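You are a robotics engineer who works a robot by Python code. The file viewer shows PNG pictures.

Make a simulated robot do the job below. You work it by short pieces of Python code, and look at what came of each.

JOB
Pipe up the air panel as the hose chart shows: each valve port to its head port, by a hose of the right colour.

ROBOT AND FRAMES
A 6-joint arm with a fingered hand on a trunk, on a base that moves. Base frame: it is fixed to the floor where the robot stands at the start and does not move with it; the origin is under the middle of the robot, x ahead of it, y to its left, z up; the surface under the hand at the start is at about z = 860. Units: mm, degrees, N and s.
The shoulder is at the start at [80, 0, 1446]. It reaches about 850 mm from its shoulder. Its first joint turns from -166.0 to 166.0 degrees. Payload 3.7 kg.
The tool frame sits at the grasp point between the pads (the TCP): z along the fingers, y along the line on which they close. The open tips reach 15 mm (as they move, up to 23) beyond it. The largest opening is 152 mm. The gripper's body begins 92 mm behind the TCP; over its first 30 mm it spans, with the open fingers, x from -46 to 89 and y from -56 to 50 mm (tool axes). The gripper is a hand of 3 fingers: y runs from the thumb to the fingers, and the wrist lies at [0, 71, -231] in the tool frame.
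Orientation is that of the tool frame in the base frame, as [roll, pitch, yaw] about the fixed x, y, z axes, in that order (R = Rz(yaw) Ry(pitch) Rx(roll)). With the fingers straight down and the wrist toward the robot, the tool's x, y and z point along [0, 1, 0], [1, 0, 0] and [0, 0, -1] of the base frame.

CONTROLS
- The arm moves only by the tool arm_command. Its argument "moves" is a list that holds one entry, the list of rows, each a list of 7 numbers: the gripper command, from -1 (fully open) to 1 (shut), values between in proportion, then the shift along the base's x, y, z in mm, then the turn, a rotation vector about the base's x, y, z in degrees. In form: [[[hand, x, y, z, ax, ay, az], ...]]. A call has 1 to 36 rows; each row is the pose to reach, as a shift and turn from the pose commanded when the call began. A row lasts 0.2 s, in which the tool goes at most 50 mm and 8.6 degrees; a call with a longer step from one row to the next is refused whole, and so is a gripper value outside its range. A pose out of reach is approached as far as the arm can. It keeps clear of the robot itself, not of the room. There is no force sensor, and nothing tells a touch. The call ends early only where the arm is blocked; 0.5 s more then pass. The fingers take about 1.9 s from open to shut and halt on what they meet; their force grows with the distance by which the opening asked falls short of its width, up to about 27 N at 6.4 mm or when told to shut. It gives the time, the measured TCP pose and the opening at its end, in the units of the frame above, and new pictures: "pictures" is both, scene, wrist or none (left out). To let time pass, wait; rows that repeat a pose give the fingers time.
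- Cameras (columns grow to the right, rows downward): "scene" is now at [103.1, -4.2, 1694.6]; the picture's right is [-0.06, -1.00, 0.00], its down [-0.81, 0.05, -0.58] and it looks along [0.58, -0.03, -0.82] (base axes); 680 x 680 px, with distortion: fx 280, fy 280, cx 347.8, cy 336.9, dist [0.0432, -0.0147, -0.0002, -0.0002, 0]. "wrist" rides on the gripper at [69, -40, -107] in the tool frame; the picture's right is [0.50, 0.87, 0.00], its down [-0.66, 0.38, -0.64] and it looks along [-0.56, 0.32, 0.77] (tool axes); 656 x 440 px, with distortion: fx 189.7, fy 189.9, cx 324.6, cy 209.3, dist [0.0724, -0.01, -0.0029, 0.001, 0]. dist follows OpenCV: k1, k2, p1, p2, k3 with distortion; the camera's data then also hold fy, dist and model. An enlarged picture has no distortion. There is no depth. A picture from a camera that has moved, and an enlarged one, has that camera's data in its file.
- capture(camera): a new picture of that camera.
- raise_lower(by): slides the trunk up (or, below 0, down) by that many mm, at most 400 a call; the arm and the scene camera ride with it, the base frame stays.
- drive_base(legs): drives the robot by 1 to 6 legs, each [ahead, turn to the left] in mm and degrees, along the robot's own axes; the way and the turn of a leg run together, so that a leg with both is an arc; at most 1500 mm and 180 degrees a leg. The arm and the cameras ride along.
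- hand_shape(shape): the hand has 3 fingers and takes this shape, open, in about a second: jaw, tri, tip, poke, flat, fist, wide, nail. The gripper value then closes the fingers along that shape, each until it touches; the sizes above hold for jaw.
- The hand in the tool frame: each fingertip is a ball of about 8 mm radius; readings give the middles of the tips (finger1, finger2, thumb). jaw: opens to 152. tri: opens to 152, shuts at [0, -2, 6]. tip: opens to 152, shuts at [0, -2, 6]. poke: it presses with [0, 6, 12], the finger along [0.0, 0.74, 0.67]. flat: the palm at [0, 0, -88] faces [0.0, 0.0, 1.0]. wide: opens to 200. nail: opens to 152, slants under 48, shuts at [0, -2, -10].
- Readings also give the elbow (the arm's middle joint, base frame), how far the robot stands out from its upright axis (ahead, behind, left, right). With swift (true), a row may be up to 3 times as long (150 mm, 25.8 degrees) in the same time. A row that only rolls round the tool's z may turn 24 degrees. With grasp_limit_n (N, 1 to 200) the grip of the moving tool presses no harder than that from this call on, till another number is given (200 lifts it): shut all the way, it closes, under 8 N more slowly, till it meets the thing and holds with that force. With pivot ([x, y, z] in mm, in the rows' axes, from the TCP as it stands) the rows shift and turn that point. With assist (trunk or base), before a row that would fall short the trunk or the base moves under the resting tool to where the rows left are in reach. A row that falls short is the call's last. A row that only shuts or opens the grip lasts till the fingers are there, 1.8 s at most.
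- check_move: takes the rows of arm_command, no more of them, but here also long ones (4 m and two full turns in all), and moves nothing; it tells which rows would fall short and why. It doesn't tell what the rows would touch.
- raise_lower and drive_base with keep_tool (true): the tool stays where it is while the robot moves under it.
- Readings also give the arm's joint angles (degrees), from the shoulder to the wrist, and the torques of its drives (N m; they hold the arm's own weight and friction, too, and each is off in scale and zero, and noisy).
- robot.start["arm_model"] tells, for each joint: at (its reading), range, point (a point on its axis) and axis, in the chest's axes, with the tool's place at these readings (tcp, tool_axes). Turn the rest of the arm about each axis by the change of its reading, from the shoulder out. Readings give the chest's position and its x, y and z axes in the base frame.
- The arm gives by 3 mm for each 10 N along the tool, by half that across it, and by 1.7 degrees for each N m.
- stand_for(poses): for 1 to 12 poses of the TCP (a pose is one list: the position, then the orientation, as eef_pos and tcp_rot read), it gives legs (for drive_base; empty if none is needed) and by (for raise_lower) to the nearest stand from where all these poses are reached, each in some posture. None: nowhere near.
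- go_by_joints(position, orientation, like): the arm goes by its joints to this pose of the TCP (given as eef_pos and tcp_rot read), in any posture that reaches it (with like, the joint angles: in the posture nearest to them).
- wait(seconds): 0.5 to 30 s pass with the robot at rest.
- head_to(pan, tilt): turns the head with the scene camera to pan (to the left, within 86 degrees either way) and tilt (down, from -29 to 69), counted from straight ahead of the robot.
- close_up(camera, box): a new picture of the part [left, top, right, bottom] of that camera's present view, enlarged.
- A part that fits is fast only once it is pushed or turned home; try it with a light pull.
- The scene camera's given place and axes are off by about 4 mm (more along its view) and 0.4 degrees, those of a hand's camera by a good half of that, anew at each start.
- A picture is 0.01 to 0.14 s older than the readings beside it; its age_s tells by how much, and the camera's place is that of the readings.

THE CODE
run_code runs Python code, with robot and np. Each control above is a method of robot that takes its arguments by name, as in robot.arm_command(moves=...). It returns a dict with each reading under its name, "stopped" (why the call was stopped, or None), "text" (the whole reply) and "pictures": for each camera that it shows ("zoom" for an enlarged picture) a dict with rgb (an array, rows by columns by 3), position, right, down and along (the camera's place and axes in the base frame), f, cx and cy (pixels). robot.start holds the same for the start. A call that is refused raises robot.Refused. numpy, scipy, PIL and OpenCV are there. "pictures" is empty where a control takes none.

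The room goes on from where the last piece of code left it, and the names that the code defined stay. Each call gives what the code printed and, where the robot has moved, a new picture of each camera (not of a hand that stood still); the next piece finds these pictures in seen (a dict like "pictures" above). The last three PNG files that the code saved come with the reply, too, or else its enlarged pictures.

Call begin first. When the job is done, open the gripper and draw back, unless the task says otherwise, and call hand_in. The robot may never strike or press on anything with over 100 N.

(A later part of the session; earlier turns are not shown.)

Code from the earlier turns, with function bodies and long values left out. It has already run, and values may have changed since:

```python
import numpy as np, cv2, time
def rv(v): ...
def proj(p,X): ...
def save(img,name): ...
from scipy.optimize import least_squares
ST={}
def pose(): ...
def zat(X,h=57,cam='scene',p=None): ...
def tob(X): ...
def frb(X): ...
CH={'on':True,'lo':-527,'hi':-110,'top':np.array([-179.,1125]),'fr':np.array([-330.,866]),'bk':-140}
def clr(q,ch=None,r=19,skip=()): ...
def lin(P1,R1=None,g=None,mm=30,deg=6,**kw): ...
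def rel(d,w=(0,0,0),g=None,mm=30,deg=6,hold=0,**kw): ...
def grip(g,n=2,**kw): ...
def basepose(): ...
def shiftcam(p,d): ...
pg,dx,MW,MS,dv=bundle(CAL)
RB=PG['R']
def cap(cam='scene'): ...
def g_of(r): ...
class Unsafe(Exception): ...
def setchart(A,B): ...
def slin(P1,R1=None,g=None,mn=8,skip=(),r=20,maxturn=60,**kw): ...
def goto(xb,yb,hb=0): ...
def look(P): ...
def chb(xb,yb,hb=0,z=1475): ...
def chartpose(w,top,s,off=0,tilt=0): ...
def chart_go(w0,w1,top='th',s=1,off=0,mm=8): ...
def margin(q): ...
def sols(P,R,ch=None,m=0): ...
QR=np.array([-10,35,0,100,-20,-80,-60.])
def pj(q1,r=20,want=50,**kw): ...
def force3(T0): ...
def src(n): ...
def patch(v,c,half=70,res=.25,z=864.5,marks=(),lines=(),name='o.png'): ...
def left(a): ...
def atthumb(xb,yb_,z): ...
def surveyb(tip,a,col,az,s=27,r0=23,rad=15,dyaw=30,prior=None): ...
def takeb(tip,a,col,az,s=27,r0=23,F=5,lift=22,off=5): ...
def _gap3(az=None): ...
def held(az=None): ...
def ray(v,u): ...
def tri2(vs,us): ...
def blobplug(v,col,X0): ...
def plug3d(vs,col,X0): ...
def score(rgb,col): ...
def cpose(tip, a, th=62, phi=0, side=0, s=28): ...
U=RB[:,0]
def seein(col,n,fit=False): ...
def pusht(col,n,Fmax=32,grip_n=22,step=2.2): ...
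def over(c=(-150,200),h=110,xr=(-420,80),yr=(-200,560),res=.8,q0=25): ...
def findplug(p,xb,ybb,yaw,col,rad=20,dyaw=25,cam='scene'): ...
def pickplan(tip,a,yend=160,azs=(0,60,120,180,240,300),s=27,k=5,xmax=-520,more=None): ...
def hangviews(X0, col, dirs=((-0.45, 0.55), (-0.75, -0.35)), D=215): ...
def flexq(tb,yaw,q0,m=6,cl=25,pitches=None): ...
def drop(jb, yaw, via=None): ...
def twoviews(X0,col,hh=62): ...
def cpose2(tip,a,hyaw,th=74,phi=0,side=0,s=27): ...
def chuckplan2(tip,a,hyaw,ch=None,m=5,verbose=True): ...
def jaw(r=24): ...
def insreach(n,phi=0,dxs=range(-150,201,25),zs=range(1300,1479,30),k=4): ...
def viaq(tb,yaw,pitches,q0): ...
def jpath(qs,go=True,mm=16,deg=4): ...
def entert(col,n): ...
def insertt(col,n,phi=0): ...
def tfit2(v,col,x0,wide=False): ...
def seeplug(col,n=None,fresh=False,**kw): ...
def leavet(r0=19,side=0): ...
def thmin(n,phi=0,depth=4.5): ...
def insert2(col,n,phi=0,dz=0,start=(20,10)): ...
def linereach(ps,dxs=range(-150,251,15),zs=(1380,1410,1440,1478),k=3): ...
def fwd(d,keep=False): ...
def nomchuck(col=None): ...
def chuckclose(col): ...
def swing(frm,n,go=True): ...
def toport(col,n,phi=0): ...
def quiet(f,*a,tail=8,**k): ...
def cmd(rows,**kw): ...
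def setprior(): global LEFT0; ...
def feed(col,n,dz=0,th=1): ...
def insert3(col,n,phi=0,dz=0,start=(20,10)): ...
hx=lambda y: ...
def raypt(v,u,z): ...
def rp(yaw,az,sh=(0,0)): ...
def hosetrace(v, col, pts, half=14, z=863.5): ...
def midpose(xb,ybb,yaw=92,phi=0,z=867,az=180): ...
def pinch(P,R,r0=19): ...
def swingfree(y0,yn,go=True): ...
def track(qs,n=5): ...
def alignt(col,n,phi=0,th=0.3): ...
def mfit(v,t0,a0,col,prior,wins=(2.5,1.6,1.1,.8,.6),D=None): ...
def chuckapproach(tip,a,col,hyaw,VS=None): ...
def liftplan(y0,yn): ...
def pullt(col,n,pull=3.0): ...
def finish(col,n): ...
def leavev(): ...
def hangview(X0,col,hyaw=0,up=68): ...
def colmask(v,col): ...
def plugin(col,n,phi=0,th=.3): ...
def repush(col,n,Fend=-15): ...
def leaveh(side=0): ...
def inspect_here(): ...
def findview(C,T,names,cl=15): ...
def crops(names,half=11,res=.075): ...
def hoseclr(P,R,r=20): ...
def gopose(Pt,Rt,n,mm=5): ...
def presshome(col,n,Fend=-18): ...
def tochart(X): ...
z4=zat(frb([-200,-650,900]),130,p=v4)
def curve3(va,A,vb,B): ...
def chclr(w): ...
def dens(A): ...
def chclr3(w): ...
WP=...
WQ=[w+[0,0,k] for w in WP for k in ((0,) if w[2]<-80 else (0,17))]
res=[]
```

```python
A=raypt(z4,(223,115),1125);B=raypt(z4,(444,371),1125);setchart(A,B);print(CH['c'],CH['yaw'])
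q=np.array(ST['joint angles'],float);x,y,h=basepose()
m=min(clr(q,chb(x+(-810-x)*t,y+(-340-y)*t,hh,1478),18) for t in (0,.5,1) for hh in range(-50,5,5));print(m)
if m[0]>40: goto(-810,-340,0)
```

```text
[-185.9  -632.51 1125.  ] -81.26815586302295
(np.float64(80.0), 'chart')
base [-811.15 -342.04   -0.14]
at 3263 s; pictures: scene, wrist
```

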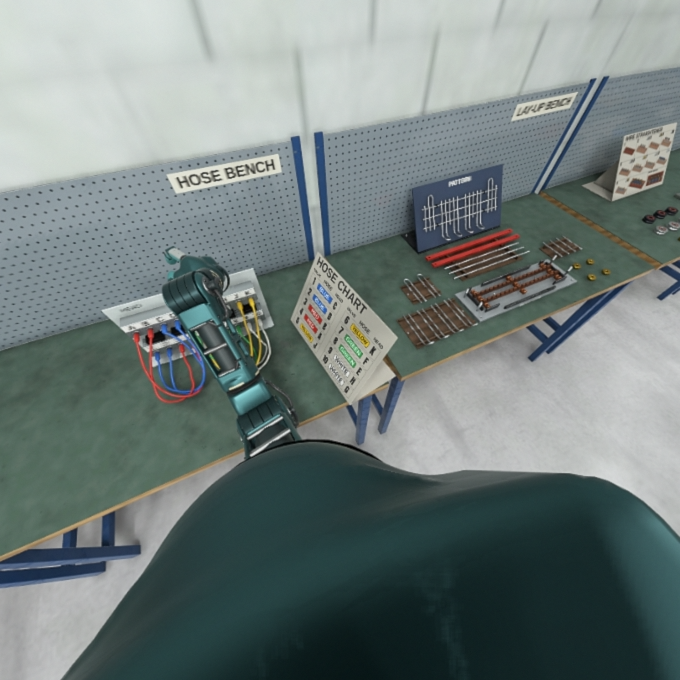

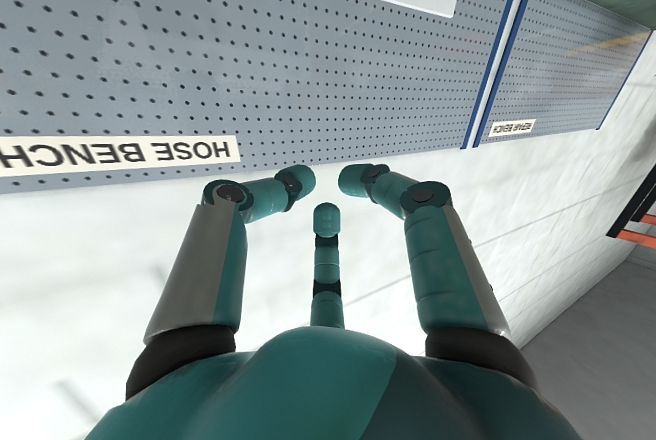

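```python
from scipy.optimize import minimize
from scipy.ndimage import map_coordinates, gaussian_filter
ss,tt=np.meshgrid(np.linspace(-235,235,150),np.linspace(-.08,1.08,110))
FP=np.c_[-150*tt.ravel(),ss.ravel(),1125-261*tt.ravel()]
inside=(np.abs(ss.ravel())<205)&(tt.ravel()>.02)&(tt.ravel()<.98)
def chpts(w,F=None):
    F=FP if F is None else F
    Xb=F@rv([0,0,w[2]]).T+[w[0],w[1],0];return Xb@RB.T+frb([0,0,0]).reshape(3)
def projz(v,X):
    d=X-v['position'];zc=d@v['along'];return np.c_[v['cx']+v['f']*(d@v['right'])/zc,v['cy']+v['f']*(d@v['down'])/zc]
def samp(v,w,sg):
    key=('g',sg)
    if key not in v: v[key]=np.dstack([gaussian_filter(v['rgb'][...,c].astype(float),sg) for c in range(3)])
    u=projz(v,chpts(w,FP[inside]));return np.stack([map_coordinates(v[key][...,c],u[:,::-1].T,order=1,mode='nearest') for c in range(3)],1)
w_ref=np.array([CH['c'][0],CH['c'][1],CH['yaw']]);z_ref=z4
print(np.abs(chpts(w_ref,np.array([[0,211,1125.]]))-A).max(), projz(z4,A[None]))
def chartfit(w0,v=None,span=(20,20,20),show=True):
    if v is None:
        c=chpts(w0,np.array([[-60,0,990.]]))[0];v=zat(c,115,p=look(c))
    def cost(w,sg):
        a=samp(v,w,sg);b=TM[sg];k=np.median(a,0)/np.median(b,0);return np.minimum(np.abs(a/k-b).sum(1),150).mean()
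    c=[(cost(np.array(w0)+[a,b,t],5),a,b,t) for a in (-span[0],0,span[0]) for b in (-span[1],0,span[1]) for t in np.arange(-span[2],span[2]+1,5)];c.sort()
    best=None
    for s in c[:3]:
        w=np.array(w0)+s[1:]
        for sg in (5,1.5):
            r=minimize(cost,w,args=(sg,),method='Nelder-Mead',options=dict(initial_simplex=w+np.vstack([[0,0,0],np.diag([sg*2,sg*2,sg*.7])]),xatol=.2,fatol=.02));w=r.x
        if best is None or r.fun<best[0]: best=(r.fun,w)
    w=best[1];CH['c']=np.array([w[0],w[1],1125.]);CH['yaw']=w[2];print('chart',w.round(1),'cost',round(best[0],1),chclr3(w),chclr(w)[1:])
    if show:
        im=v['rgb'].copy();u=projz(v,chpts(w,np.array([[0,211,1125.],[0,-211,1125],[-150,-211,864],[-150,211,864]])))
        for p in u: cv2.circle(im,(int(round(p[0])),int(round(p[1]))),6,(255,0,255),1)
        save(im,'chart.png')
    return w
TM={sg:samp(z_ref,w_ref,sg) for sg in (5,1.5)}
w0=chartfit(w_ref)
grip(g_of(30),n=2,grasp_limit_n=200)
P,R=chartpose(w0,'th',1);q=sols(P+U*90,R,None,3);print([(x.round(),clr(x,r=30)) for x in q])
```

```text
0.2694285462131347 [[223. 115.]]
chart [-185.6 -632.9  -81.3] cost 22.0 {'face': 63, 'foot': 63, 'brace': 113} (-706, -417, array([-195., -572.]))
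[]
at 3265 s; pictures: scene, wrist, chart.png
```

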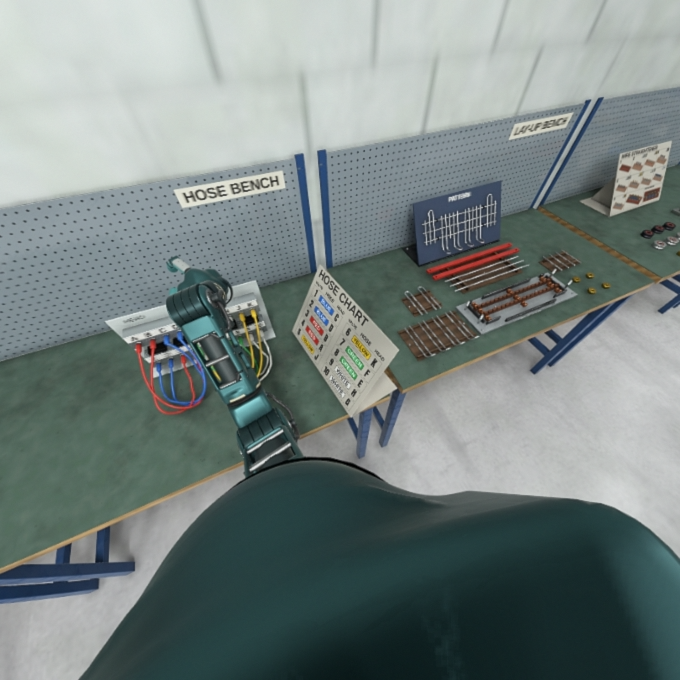

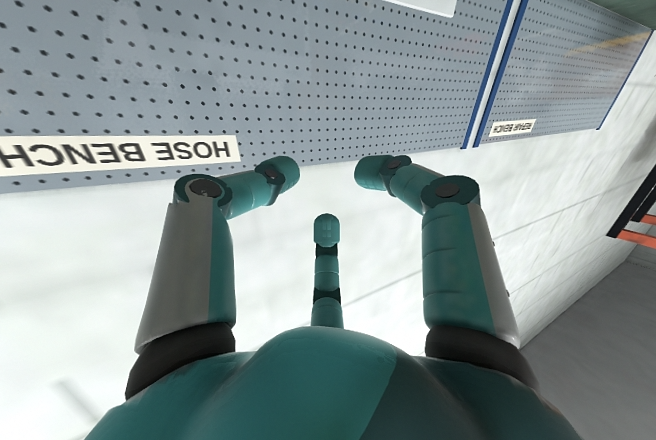

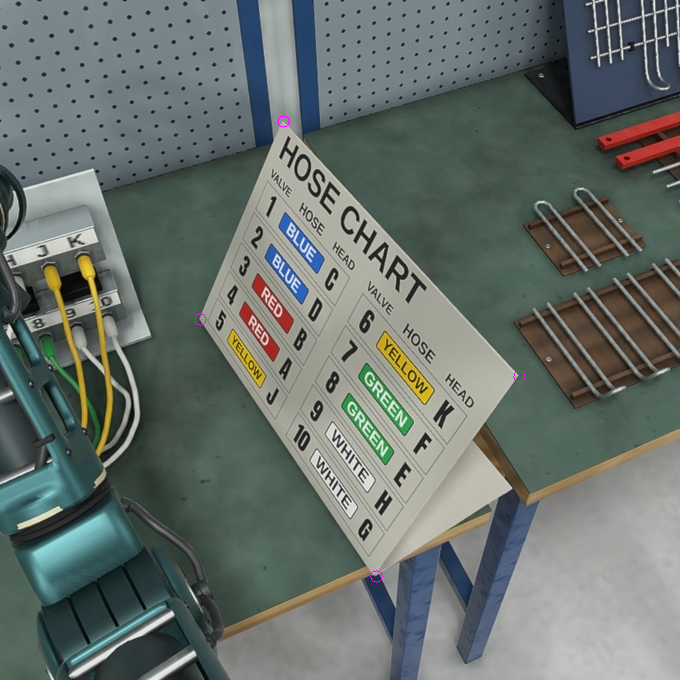

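```python
ps=[(P+U*70,R),(P,R),chartpose(np.array([-245,-603,-55.]),'th',1),chartpose(np.array([-268,-570,-43.]),'th',1),(chartpose(np.array([-268,-570,-43.]),'th',1)[0]+U*60,chartpose(np.array([-268,-570,-43.]),'th',1)[1])]
o=linereach(ps,dxs=range(0,100,10),zs=(1478,),k=5)
s0=robot.start['pictures']['scene'];print({k:(v if k!='rgb' else v.shape) for k,v in s0.items()})
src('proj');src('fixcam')
save(cv2.resize(s0['rgb'][100:420,250:650],None,fx=2.5,fy=2.5,interpolation=cv2.INTER_CUBIC),'start.png')
```

```text
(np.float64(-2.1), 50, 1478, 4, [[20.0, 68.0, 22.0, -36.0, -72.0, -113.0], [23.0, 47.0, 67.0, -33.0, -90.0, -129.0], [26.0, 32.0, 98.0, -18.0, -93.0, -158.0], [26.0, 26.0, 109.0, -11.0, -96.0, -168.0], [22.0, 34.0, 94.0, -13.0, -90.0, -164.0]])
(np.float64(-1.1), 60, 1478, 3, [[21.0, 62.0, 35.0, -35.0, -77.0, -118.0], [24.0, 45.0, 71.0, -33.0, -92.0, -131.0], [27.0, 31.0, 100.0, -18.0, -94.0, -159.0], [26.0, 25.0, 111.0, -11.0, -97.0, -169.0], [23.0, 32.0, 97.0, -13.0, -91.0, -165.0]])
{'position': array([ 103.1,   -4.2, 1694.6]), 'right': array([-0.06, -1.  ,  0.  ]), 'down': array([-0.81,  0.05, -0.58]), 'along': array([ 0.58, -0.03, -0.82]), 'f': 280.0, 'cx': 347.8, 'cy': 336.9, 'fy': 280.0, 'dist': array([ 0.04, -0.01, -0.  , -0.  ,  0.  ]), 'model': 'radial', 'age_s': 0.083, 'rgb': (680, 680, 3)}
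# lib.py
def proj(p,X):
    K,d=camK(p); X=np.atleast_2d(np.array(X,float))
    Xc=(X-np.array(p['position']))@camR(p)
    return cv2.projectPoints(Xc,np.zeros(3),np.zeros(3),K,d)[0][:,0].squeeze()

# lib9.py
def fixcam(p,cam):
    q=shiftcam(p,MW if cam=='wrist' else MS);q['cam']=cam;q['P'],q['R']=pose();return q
at 3265 s; pictures: start.png
```

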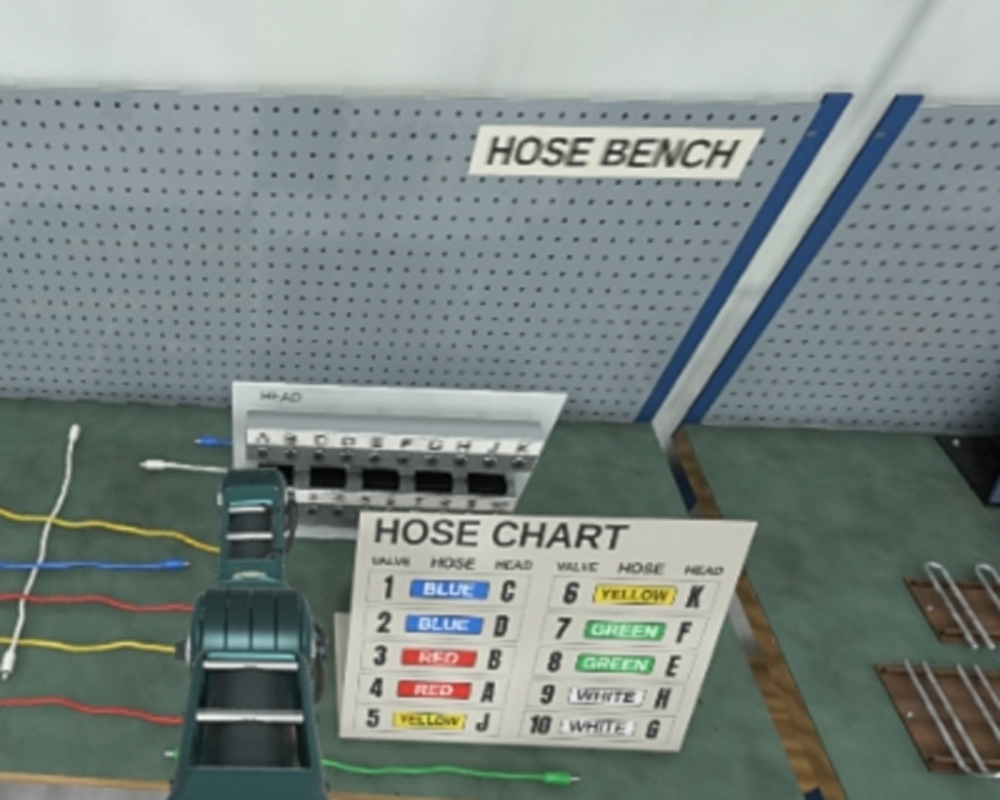

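```python
print(repr(s0['right'].tolist()),s0['along'].tolist())
s0f=shiftcam(s0,MS)
uv=(np.array([[360,512],[757,520],[681,751],[340,737]])+.5)/2.5-.5+[250,100]
CF=np.array([[0,211,1125.],[0,-211,1125],[-150,-213,864],[-150,213,864]])
r=least_squares(lambda w:(proj(s0f,chpts(w,CF))-uv).ravel(),[-174,-321,0]);print(r.x,r.fun.round(1));W_ORIG=r.x.copy()
# cross-check with the panel's top corners in the same picture
for u in ((233,382),(567,392)):
    print(tob(raypt(s0f,(np.array(u)+.5)/2.5-.5+[250,100],1110)))
```

```text
[-0.0562, -0.9984, 0.0] [0.5776, -0.0325, -0.8157]
[-172.72 -324.91    1.73] [ 0.1  0.1  0.2  0.3  0.1 -0.6 -0.5  0.1]
[[  54.45   43.74 1110.  ]]
[[  61.79 -391.98 1110.  ]]
at 3265 s; pictures: none, as the robot has not moved
```

```python
fwd(50)
w0=chartfit(w_ref,span=(0,0,0),show=False)
P,R=chartpose(w0,'th',1);q=sols(P+U*65,R,None,3);print([(x.round(),clr(x,r=30)) for x in q])
pj(q[0],r=30,want=40)
print(tob(pose()[0]),tob(P))
w=cap('wrist');zz=zat(chpts(w0,np.array([[0,0,1125.]]))[0],45,p=look(P))
```

```text
base [-761.6 -340.    -0. ] None
chart [-185.5 -632.6  -81.2] cost 17.9 {'face': 62, 'foot': 62, 'brace': 113} (-706, -417, array([-195., -571.]))
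[(array([  21.,   65.,    0.,   28.,  -35.,  -74., -116.]), (np.float64(-4.8), 'chart'))]
[[-119.84 -621.14 1116.9 ]] [[-187.31 -620.74 1116.  ]]
at 3274 s; pictures: scene, wrist, 5290_zoom.png, 5296_zoom.png
```

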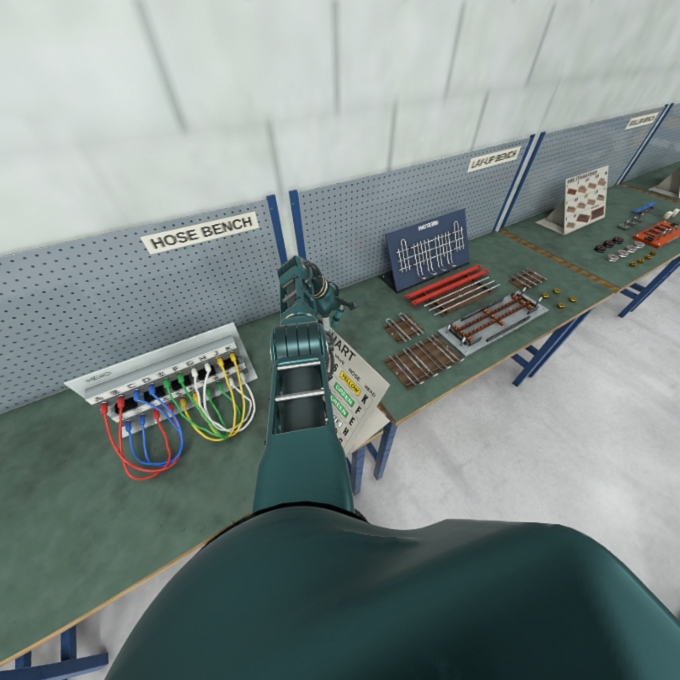

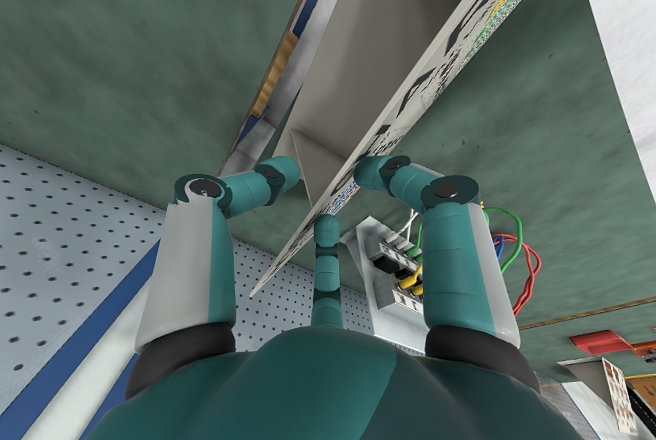

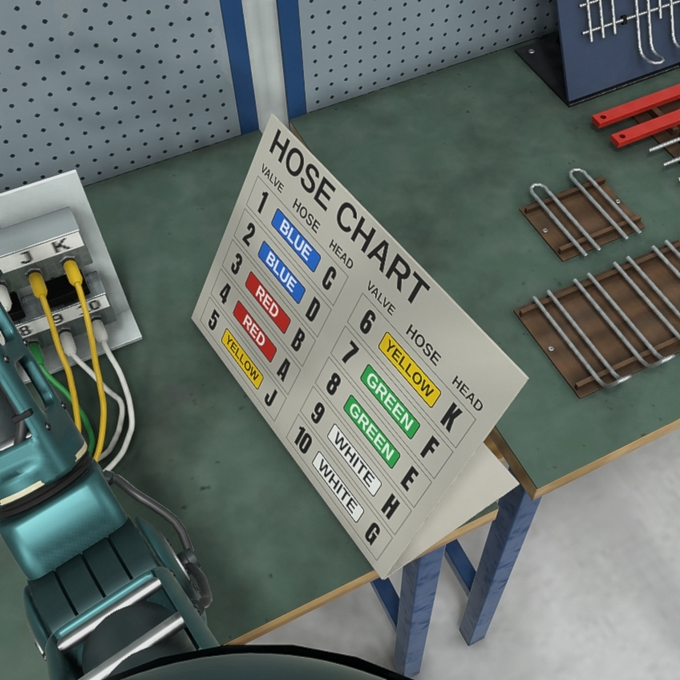

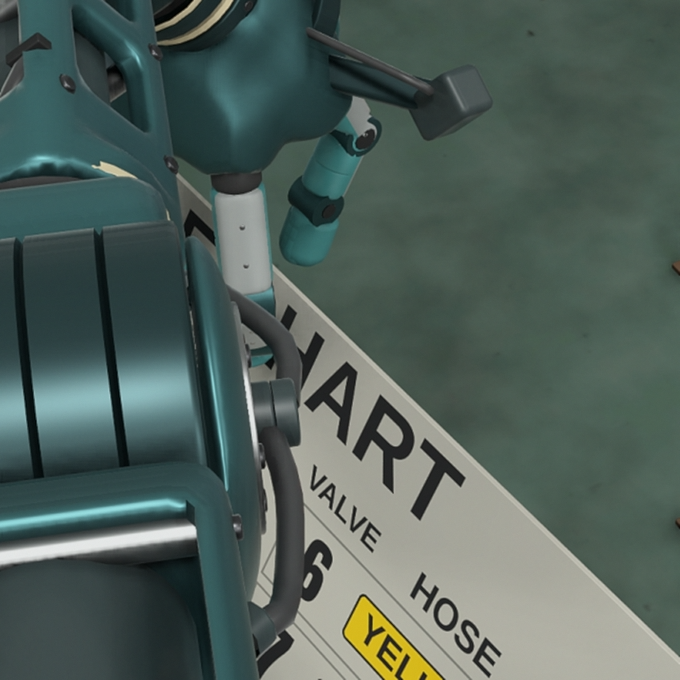

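```python
print(U);UP=np.array([0,0,1.])
w1=chartfit(w0,span=(0,0,0))
tips=np.array(ST['fingertips']);Pn,Rn=pose();T=tochart(tob(Pn+tips@Rn.T));print(T)
print('dist to face',[(t[0]*259-(t[2]-1125)*151)/300 for t in T])
```

```text
[ 0.99 -0.12 -0.  ]
chart [-355.9 -472.4 -131.2] cost 82.8 {'face': 100, 'foot': 100, 'brace': 108} (-643, -542, array([-315., -426.]))
[[ -33.82  248.79 1109.53]
 [ -73.06  282.6  1109.62]
 [ -23.68  300.18 1108.45]]
dist to face [np.float64(-21.41013027098812), np.float64(-55.336328166336095), np.float64(-12.116367758142854)]
at 3275 s; pictures: scene, wrist, chart.png
```

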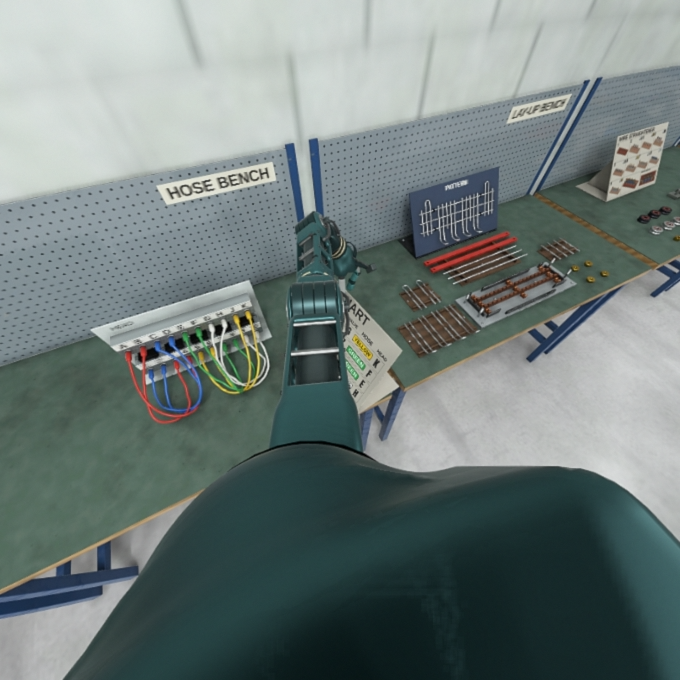

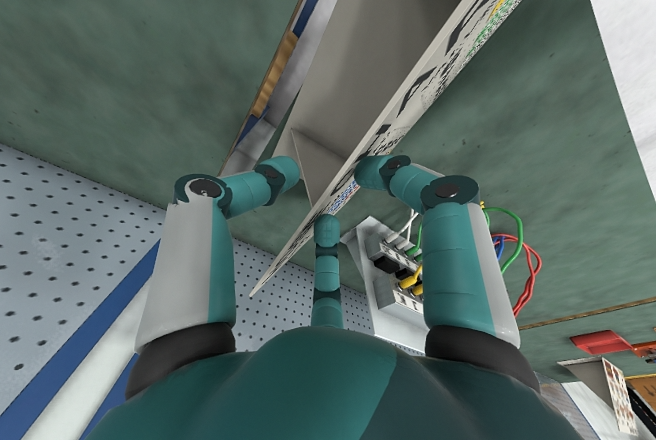

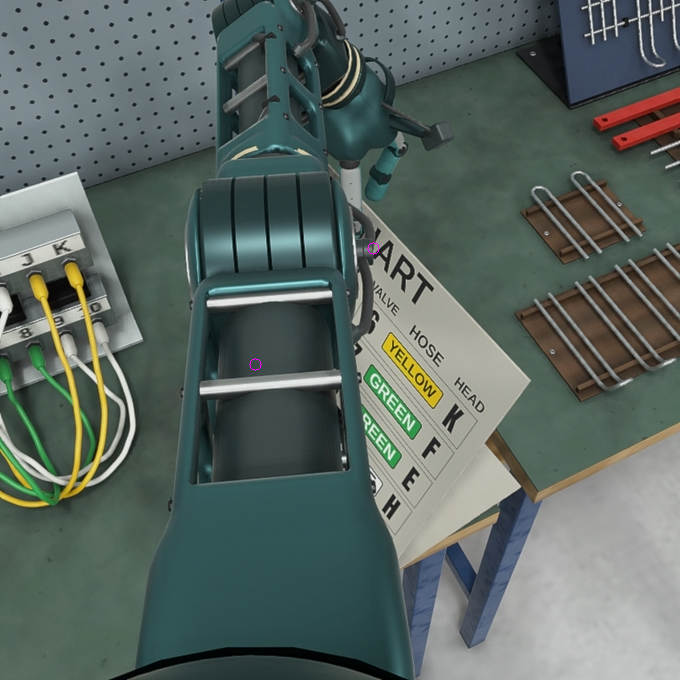

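```python
def chartfit(w0,v=None,span=(20,20,20),show=True):
    w0=np.array(w0,float)
    if v is None:
        c=chpts(w0,np.array([[-60,0,990.]]))[0];v=zat(c,115,p=look(c))
    def cost(w,sg):
        a=samp(v,w,sg);b=TM[sg];return min(np.minimum(np.abs(a/k-b).sum(1),110).mean() for k in (.92,1,1.09))
    c=[(cost(w0+[a,b,t],5),a,b,t) for a in sorted({-span[0],0,span[0]}) for b in sorted({-span[1],0,span[1]}) for t in np.arange(-span[2],span[2]+1,5)];c.sort()
    best=None
    for s in c[:4]:
        w=w0+s[1:]
        for sg in (5,1.5):
            r=minimize(cost,w,args=(sg,),method='Nelder-Mead',options=dict(initial_simplex=w+np.vstack([[0,0,0],np.diag([sg*1.5,sg*1.5,sg*.5])]),xatol=.2,fatol=.02));w=r.x
        if best is None or r.fun<best[0]: best=(r.fun,w)
    w=best[1];CH['c']=np.array([w[0],w[1],1125.]);CH['yaw']=w[2];print('chart',w.round(1),'cost',round(best[0],1),chclr3(w),chclr(w)[1:])
    if show:
        im=v['rgb'].copy();u=projz(v,chpts(w,CF))
        for p in u: cv2.circle(im,(int(round(p[0])),int(round(p[1]))),6,(255,0,255),1)
        save(im,'chart.png')
    return w
w1=chartfit(w0,span=(0,0,0))
def tipsch():
    tips=np.array(ST['fingertips']);Pn,Rn=pose();T=tochart(tob(Pn+tips@Rn.T));print(T.round(1).tolist(),'to face',[round((t[0]*259-(t[2]-1125)*151)/300,1) for t in T])
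tipsch()
```

```text
chart [-184.5 -637.3  -82.2] cost 76.9 {'face': 70, 'foot': 70, 'brace': 114} (-707, -414, array([-193., -576.]))
[[-21.0, 41.1, 1109.4], [-21.3, 92.9, 1109.5], [24.4, 67.2, 1108.4]] to face [np.float64(-10.3), np.float64(-10.6), np.float64(29.5)]
at 3276 s; pictures: scene, wrist, chart.png
```

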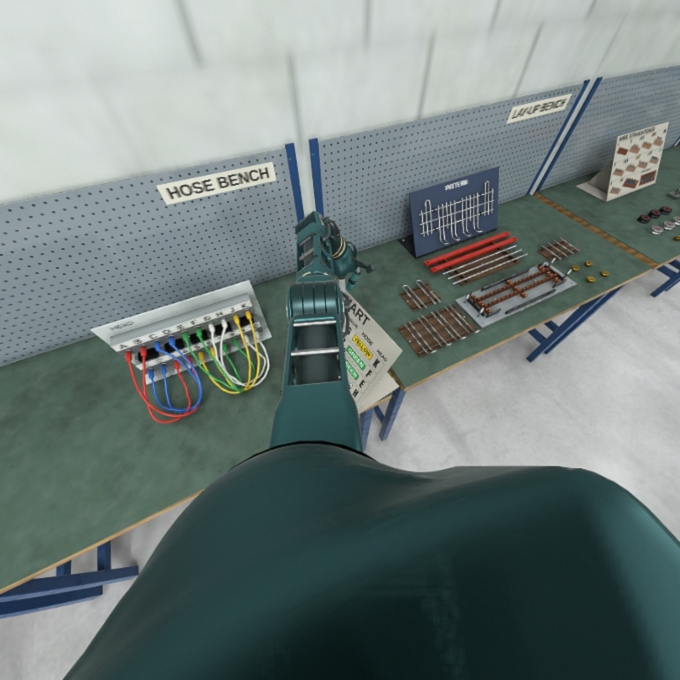

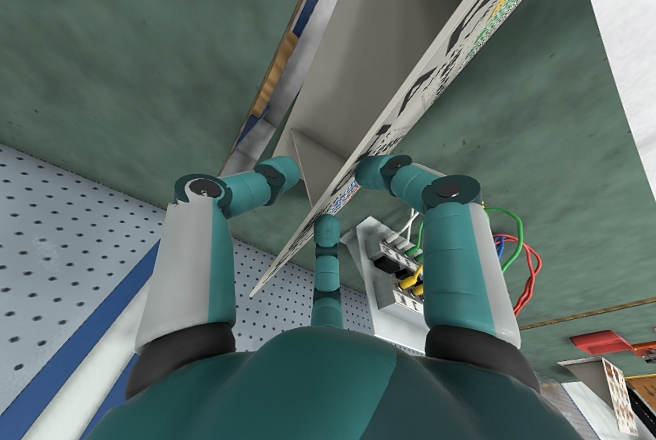

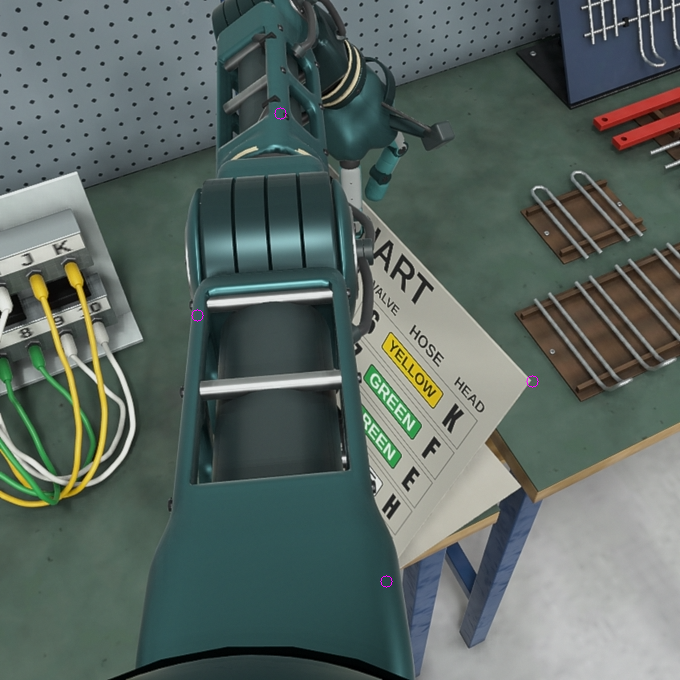

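```python
w0=np.array([-185,-636,-82.]);CH['c']=np.array([w0[0],w0[1],1125.]);CH['yaw']=w0[2]
P,R=chartpose(w0,'th',1)
xc=RB@rv([0,0,w0[2]])[:,0]
rel(-xc*9,mm=5);tipsch()
lin(P-xc*5,R,mm=15);tipsch()
grip(g_of(20),n=2);lin(P,R,mm=5);tipsch()
T0=np.array(ST['joint torques'])
r=grip(1,n=3,grasp_limit_n=10);print(r['grip_width'],r['fingertips'],force3(T0).round(1));tipsch()
```

```text
[[-30.3, 40.5, 1109.1], [-30.4, 92.3, 1109.2], [15.2, 66.4, 1108.1]] to face [np.float64(-18.2), np.float64(-18.3), np.float64(21.6)]
[[-32.5, -25.1, 1110.8], [-32.5, 26.7, 1110.7], [13.0, 0.8, 1109.4]] to face [np.float64(-20.9), np.float64(-20.9), np.float64(19.1)]
[[-22.0, -19.2, 1112.1], [-21.7, 15.8, 1111.8], [9.4, -1.4, 1111.7]] to face [np.float64(-12.5), np.float64(-12.1), np.float64(14.8)]
7.5 [[6.2, 3.1, 5.4], [-6.1, 3.6, 6.0], [-0.2, -17.1, 6.8]] [0.1 0.3 0.7]
[[-13.1, -8.3, 1112.1], [-13.6, 4.0, 1111.5], [7.1, -2.0, 1110.7]] to face [np.float64(-4.8), np.float64(-4.9), np.float64(13.3)]
at 3282 s; pictures: scene, wrist
```

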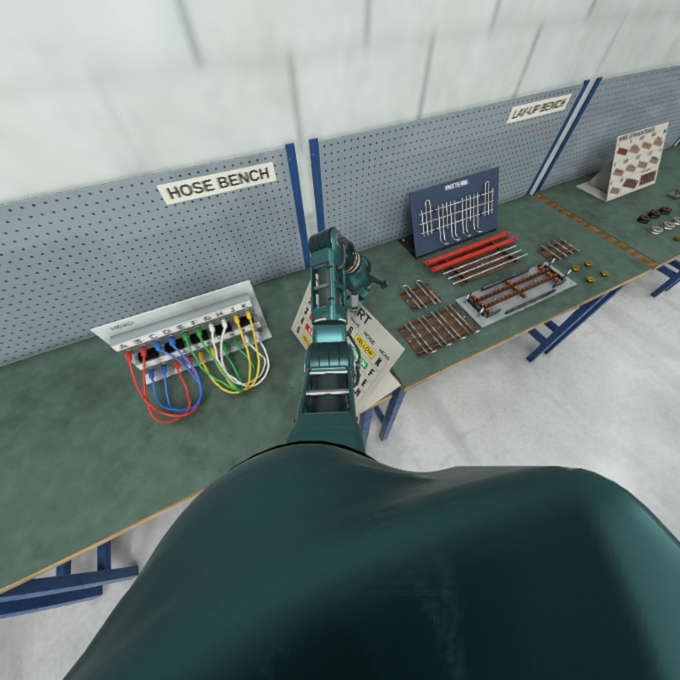

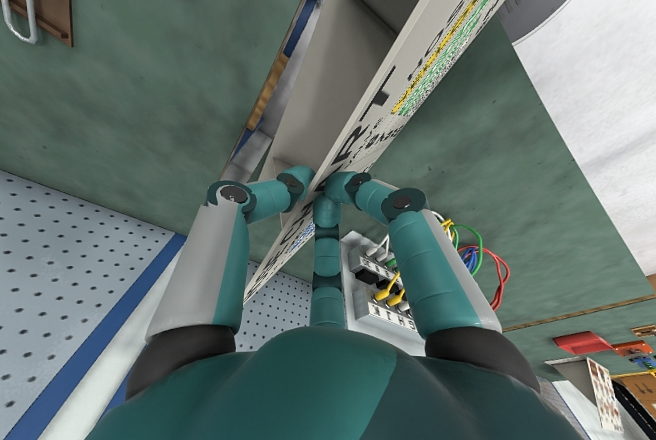

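```python
wh=w0.copy()
def cgo(w1,top='th',s=1,guess=None):
    global wh,wc
    w1=np.array(w1,float);P,R=chartpose(w1,top,s);so=sols(P,R,None,2)
    if not so: raise Unsafe('reach')
    chart_go(wh,w1,top,s,0,6);d=w1-wh;wh=w1
    wc=chartfit(np.r_[wh[:2],wc[2]+d[2]*.6],span=(0,0,10));print('lag',(wh-wc).round(1),'F',force3(T0).round(1))
wc=w0.copy()
cgo([-215,-624,-76])
```

```text
[506.3, -650.2, 1115.8] [179.5, 0.4, -173.3] [[6.7, 3.4, 3.7], [-6.0, 2.4, 4.8], [-0.2, -17.1, 6.8]] 8.3
chart [-215.3 -630.6  -81.2] cost 66.3 {'face': 67, 'foot': 67, 'brace': 117} (-704, -447, array([-225., -569.]))
lag [0.3 6.6 5.2] F [ 1.7 -0.6  2.9]
at 3284 s; pictures: scene, wrist, chart.png
```

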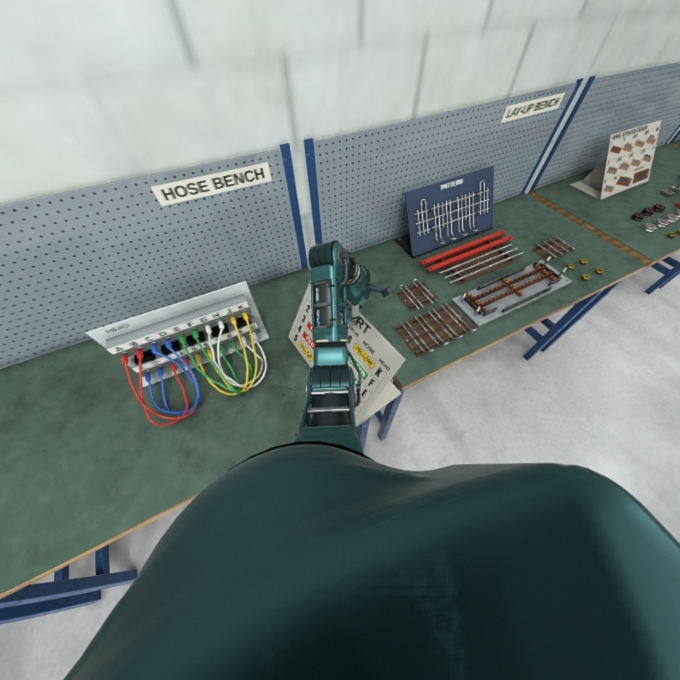

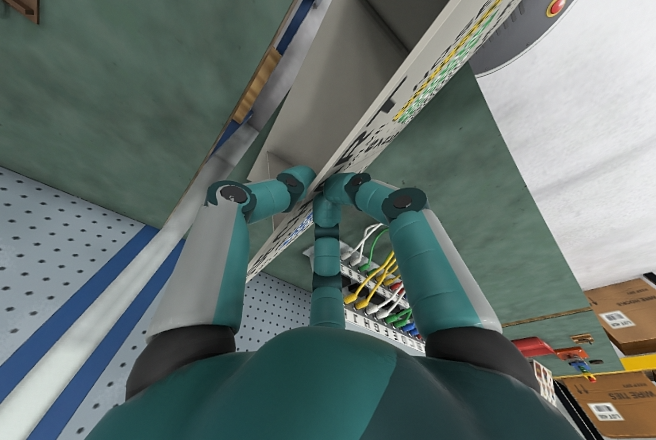

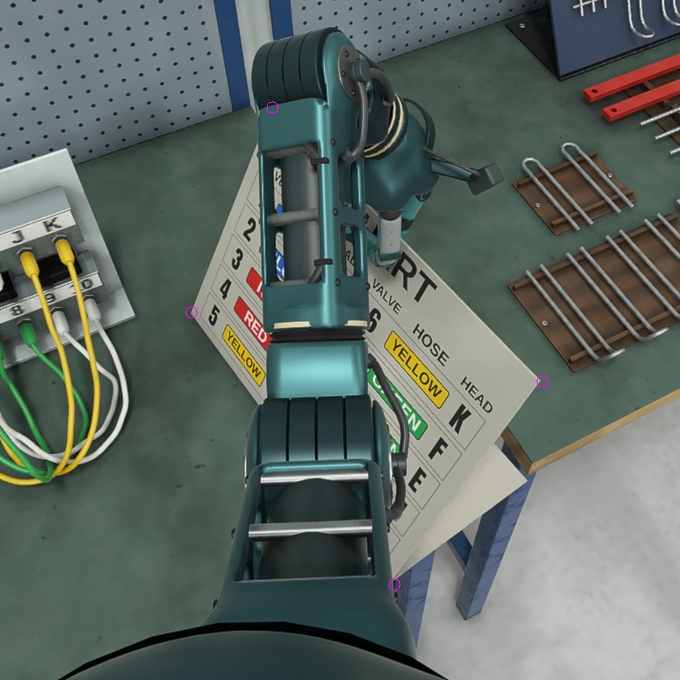

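```python
cgo([-248,-596,-58])
```

```text
[473.0, -620.4, 1116.6] [179.6, 0.1, -155.4] [[4.9, 2.9, 4.4], [-6.0, 2.4, 4.8], [-0.2, -17.6, 5.8]] 8.1
chart [-246.9 -603.7  -69.8] cost 56.5 {'face': 43, 'foot': 43, 'brace': 100} (-716, -497, array([-268., -546.]))
lag [-1.1  7.7 11.8] F [-1.1  0.9  3.5]
at 3288 s; pictures: scene, wrist, chart.png
```

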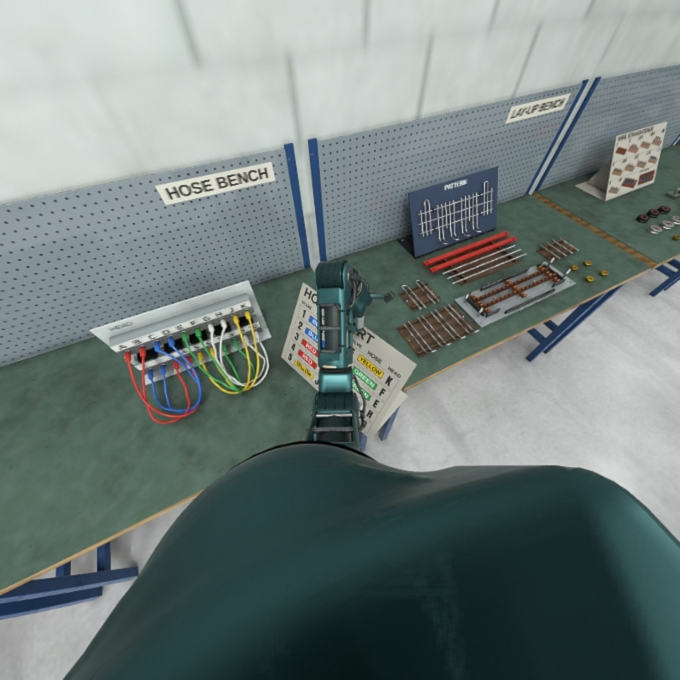

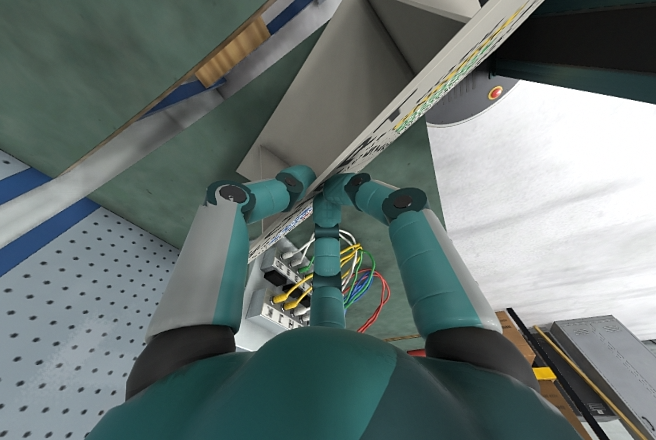

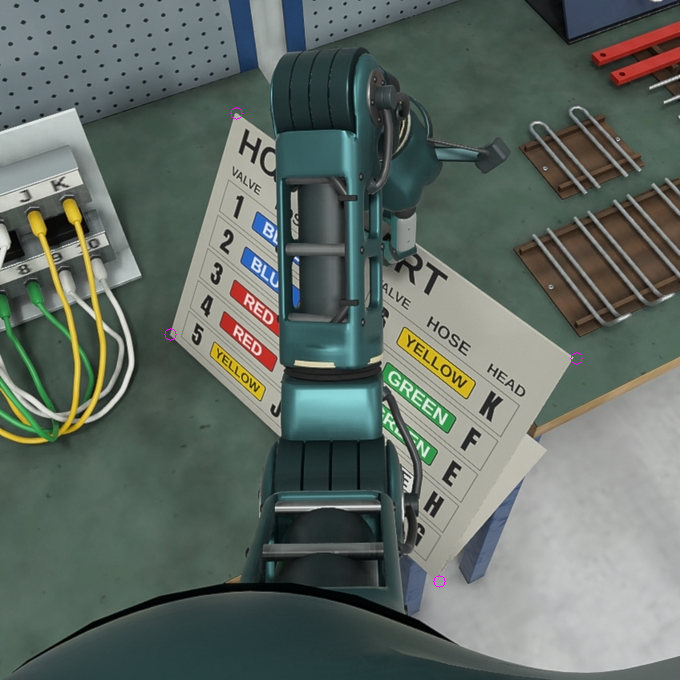

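```python
cgo([-270,-566,-46]);print(ST['joint angles'])
```

```text
[452.1, -588.4, 1115.7] [179.9, -0.1, -143.3] [[4.9, 2.9, 4.4], [-6.0, 2.4, 4.8], [-0.1, -17.1, 6.9]] 8.1
chart [-268.6 -571.9  -55.8] cost 50.5 {'face': 33, 'foot': 32, 'brace': 118} (-725, -528, array([-303., -521.]))
lag [-1.4  5.9  9.8] F [-1.2  0.3  6.9]
[25.4, 26.2, 0.0, 109.0, -13.4, -97.2, -165.3]
at 3290 s; pictures: scene, wrist, chart.png
```

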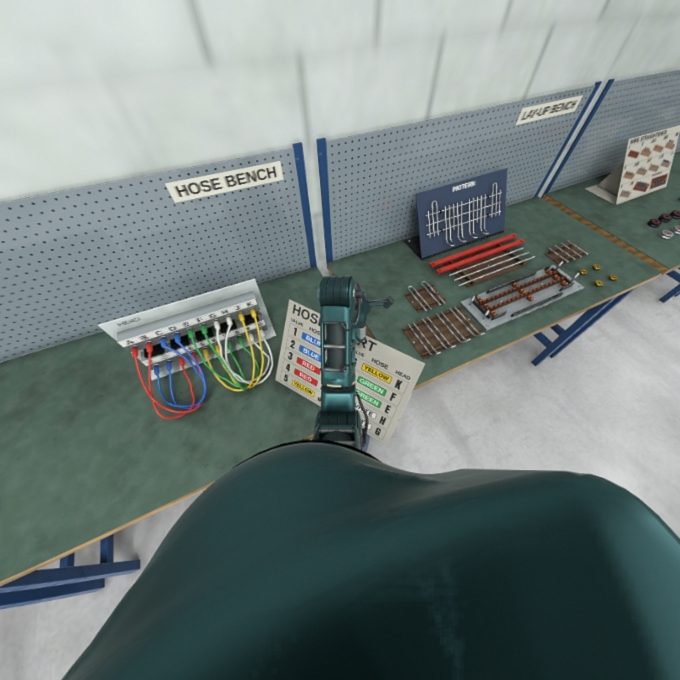

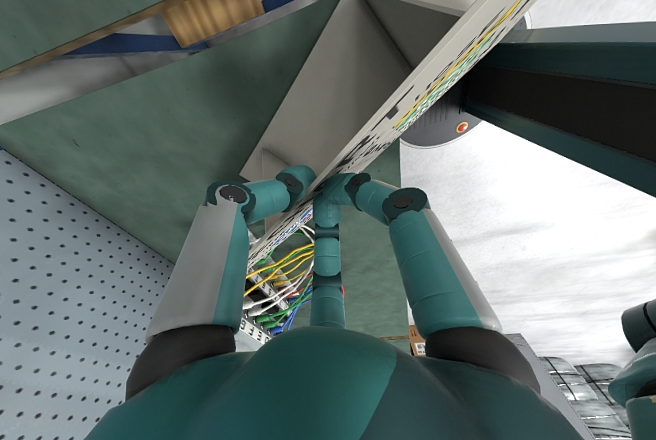

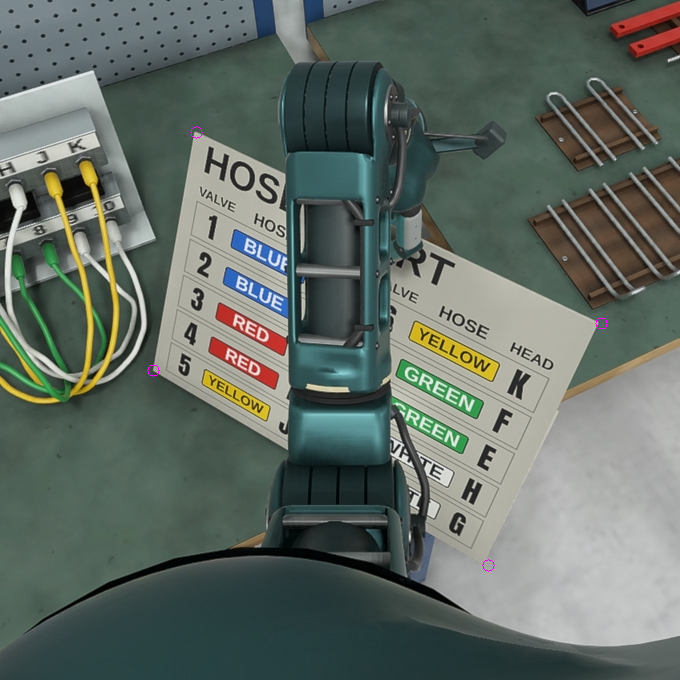

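```python
grip(g_of(26),n=4,grasp_limit_n=200);tipsch()
rel(UP*65,mm=15)
wc=chartfit(wc,span=(0,0,5))
WP2=np.array([wc,[-275,-530,-33],[-272,-497,-18],[-262,-468,-3],[-252,-440,8],[-247,-400,12],[-245,-324,13],[-245,-324,2],[-200,-324,2]],float)
for top in ('f2','f1'):
    ps=[chartpose(w,top,-1) for w in WP2];ps+= [(ps[0][0]+UP*55,ps[0][1]),(ps[-1][0]+UP*55,ps[-1][1])]
    print(top);o=linereach(ps,dxs=range(-180,0,15),zs=(1478,1450),k=3)
```

```text
[[-25.7, -27.1, 1109.7], [-32.9, 17.6, 1109.0], [10.3, 1.9, 1110.1]] to face [np.float64(-14.4), np.float64(-20.4), np.float64(16.4)]
chart [-268.6 -571.8  -55.9] cost 52.8 {'face': 33, 'foot': 32, 'brace': 118} (-725, -528, array([-303., -521.]))
f2
(np.float64(-9.9), -135, 1478, 15, [[26.0, 47.0, 67.0, 19.0, -79.0, 152.0], [25.0, 46.0, 69.0, 30.0, -88.0, 135.0], [23.0, 47.0, 67.0, 36.0, -94.0, 124.0], [20.0, 51.0, 60.0, 39.0, -98.0, 113.0], [17.0, 54.0, 52.0, 41.0, -100.0, 104.0], [13.0, 54.0, 53.0, 41.0, -100.0, 104.0], [6.0, 52.0, 58.0, 39.0, -98.0, 111.0], [5.0, 49.0, 64.0, 36.0, -93.0, 122.0], [5.0, 61.0, 37.0, 37.0, -82.0, 113.0], [26.0, 51.0, 71.0, 19.0, -86.0, 155.0], [5.0, 63.0, 45.0, 36.0, -90.0, 119.0]])
(np.float64(-7.3), -120, 1478, 12, [[27.0, 45.0, 72.0, 20.0, -81.0, 152.0], [25.0, 44.0, 74.0, 31.0, -91.0, 135.0], [23.0, 44.0, 72.0, 36.0, -96.0, 126.0], [21.0, 48.0, 66.0, 40.0, -100.0, 114.0], [18.0, 51.0, 60.0, 41.0, -103.0, 106.0], [14.0, 50.0, 60.0, 41.0, -103.0, 107.0], [6.0, 48.0, 64.0, 40.0, -100.0, 113.0], [5.0, 46.0, 70.0, 37.0, -96.0, 123.0], [5.0, 56.0, 48.0, 36.0, -87.0, 117.0], [27.0, 49.0, 76.0, 19.0, -89.0, 155.0], [5.0, 59.0, 54.0, 36.0, -94.0, 122.0]])
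(np.float64(-6.0), -135, 1450, 12, [[26.0, 49.0, 69.0, 19.0, -83.0, 153.0], [25.0, 48.0, 72.0, 30.0, -92.0, 137.0], [23.0, 49.0, 70.0, 36.0, -97.0, 127.0], [20.0, 52.0, 63.0, 40.0, -101.0, 116.0], [17.0, 55.0, 56.0, 41.0, -103.0, 107.0], [13.0, 55.0, 56.0, 41.0, -103.0, 107.0], [6.0, 53.0, 60.0, 40.0, -101.0, 114.0], [5.0, 50.0, 66.0, 37.0, -97.0, 124.0], [5.0, 62.0, 42.0, 36.0, -86.0, 117.0], [26.0, 54.0, 72.0, 19.0, -90.0, 156.0], [5.0, 65.0, 47.0, 36.0, -93.0, 121.0]])
f1
(np.float64(-1.7), -120, 1478, 7, [[16.0, 63.0, 33.0, -40.0, -101.0, -86.0], [12.0, 49.0, 62.0, -40.0, -101.0, -111.0], [10.0, 45.0, 71.0, -37.0, -97.0, -123.0], [7.0, 43.0, 75.0, -32.0, -93.0, -133.0], [5.0, 43.0, 76.0, -28.0, -89.0, -140.0], [1.0, 42.0, 77.0, -28.0, -89.0, -140.0], [-8.0, 43.0, 75.0, -32.0, -92.0, -134.0], [-8.0, 46.0, 70.0, -36.0, -96.0, -124.0], [-8.0, 56.0, 49.0, -36.0, -86.0, -118.0], [16.0, 64.0, 42.0, -42.0, -108.0, -93.0], [-8.0, 59.0, 55.0, -36.0, -94.0, -123.0]])
(np.float64(1.7), -120, 1450, 4, [[16.0, 63.0, 38.0, -41.0, -105.0, -90.0], [12.0, 51.0, 65.0, -41.0, -104.0, -114.0], [10.0, 47.0, 74.0, -37.0, -101.0, -125.0], [7.0, 45.0, 78.0, -32.0, -96.0, -136.0], [5.0, 45.0, 79.0, -28.0, -93.0, -142.0], [1.0, 45.0, 79.0, -28.0, -93.0, -142.0], [-8.0, 45.0, 77.0, -32.0, -96.0, -136.0], [-8.0, 47.0, 73.0, -37.0, -99.0, -127.0], [-8.0, 57.0, 52.0, -36.0, -90.0, -121.0], [16.0, 66.0, 44.0, -43.0, -111.0, -96.0], [-8.0, 61.0, 56.0, -36.0, -97.0, -125.0]])
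at 3294 s; pictures: scene, wrist, chart.png
```

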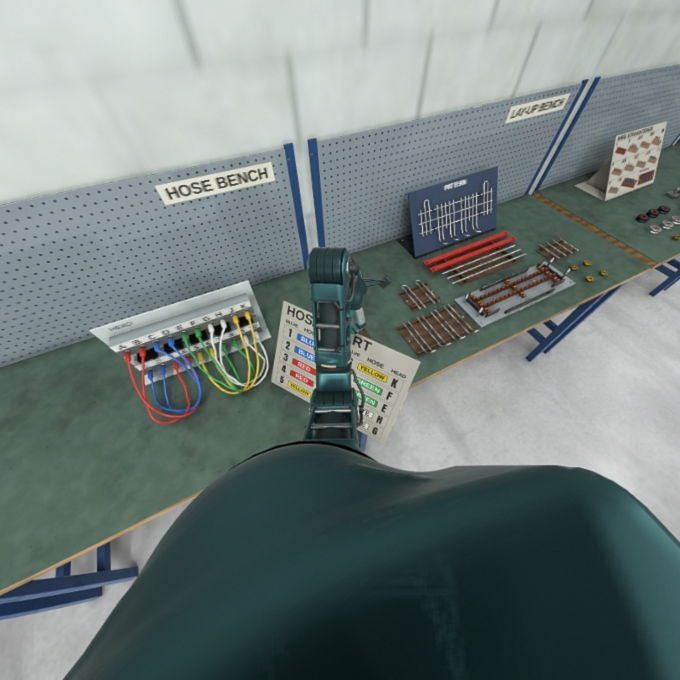

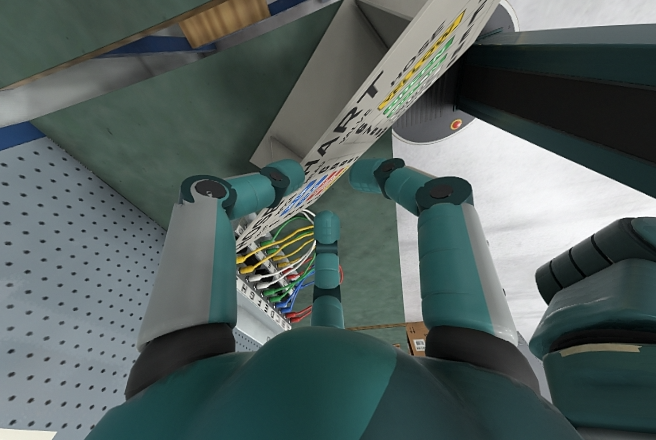

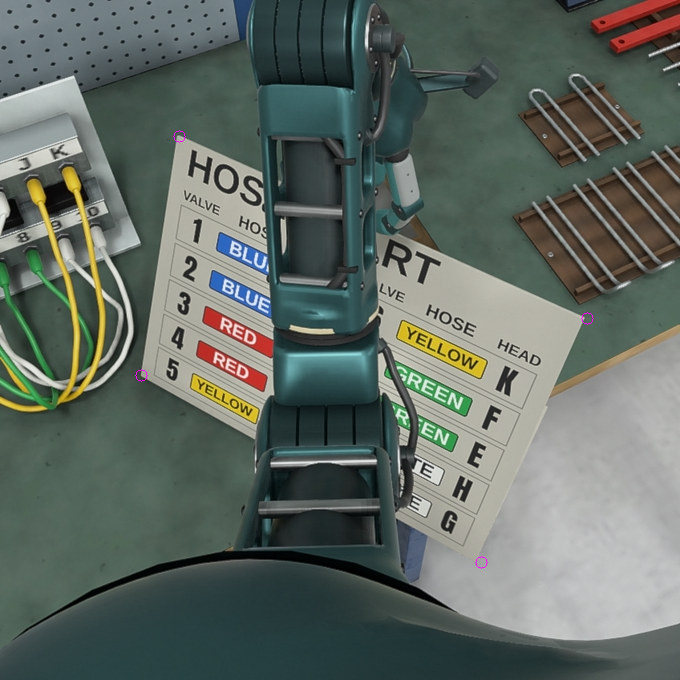

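```python
print(clr(np.array(ST['joint angles']),r=26))
slin(pose()[0]+UP*60,mm=20,r=26)
pj(QR,r=26,want=60)
fwd(-125)
wc=chartfit(wc,span=(0,0,0))
P,R=chartpose(wc,'f2',-1)
q=sols(P+UP*80,R,None,3);print([(x.round(),clr(x,r=26)) for x in q])
assert clr(q[0],r=26)[0]>30
pj(q[0],r=26,want=60);tipsch()
```

```text
(np.float64(39.6), 'chart')
Traceback (most recent call last):
  File "code414", line 2, in <module>
    slin(pose()[0]+UP*60,mm=20,r=26)
    ~~~~^^^^^^^^^^^^^^^^^^^^^^^^^^^^
Unsafe: lin [  25.25   41.53    0.    114.57  -15.24 -117.24 -170.78] err 11.2 clear (np.float64(53.9), 'chart') dj 2
at 3294 s; pictures: none, as the robot has not moved
```

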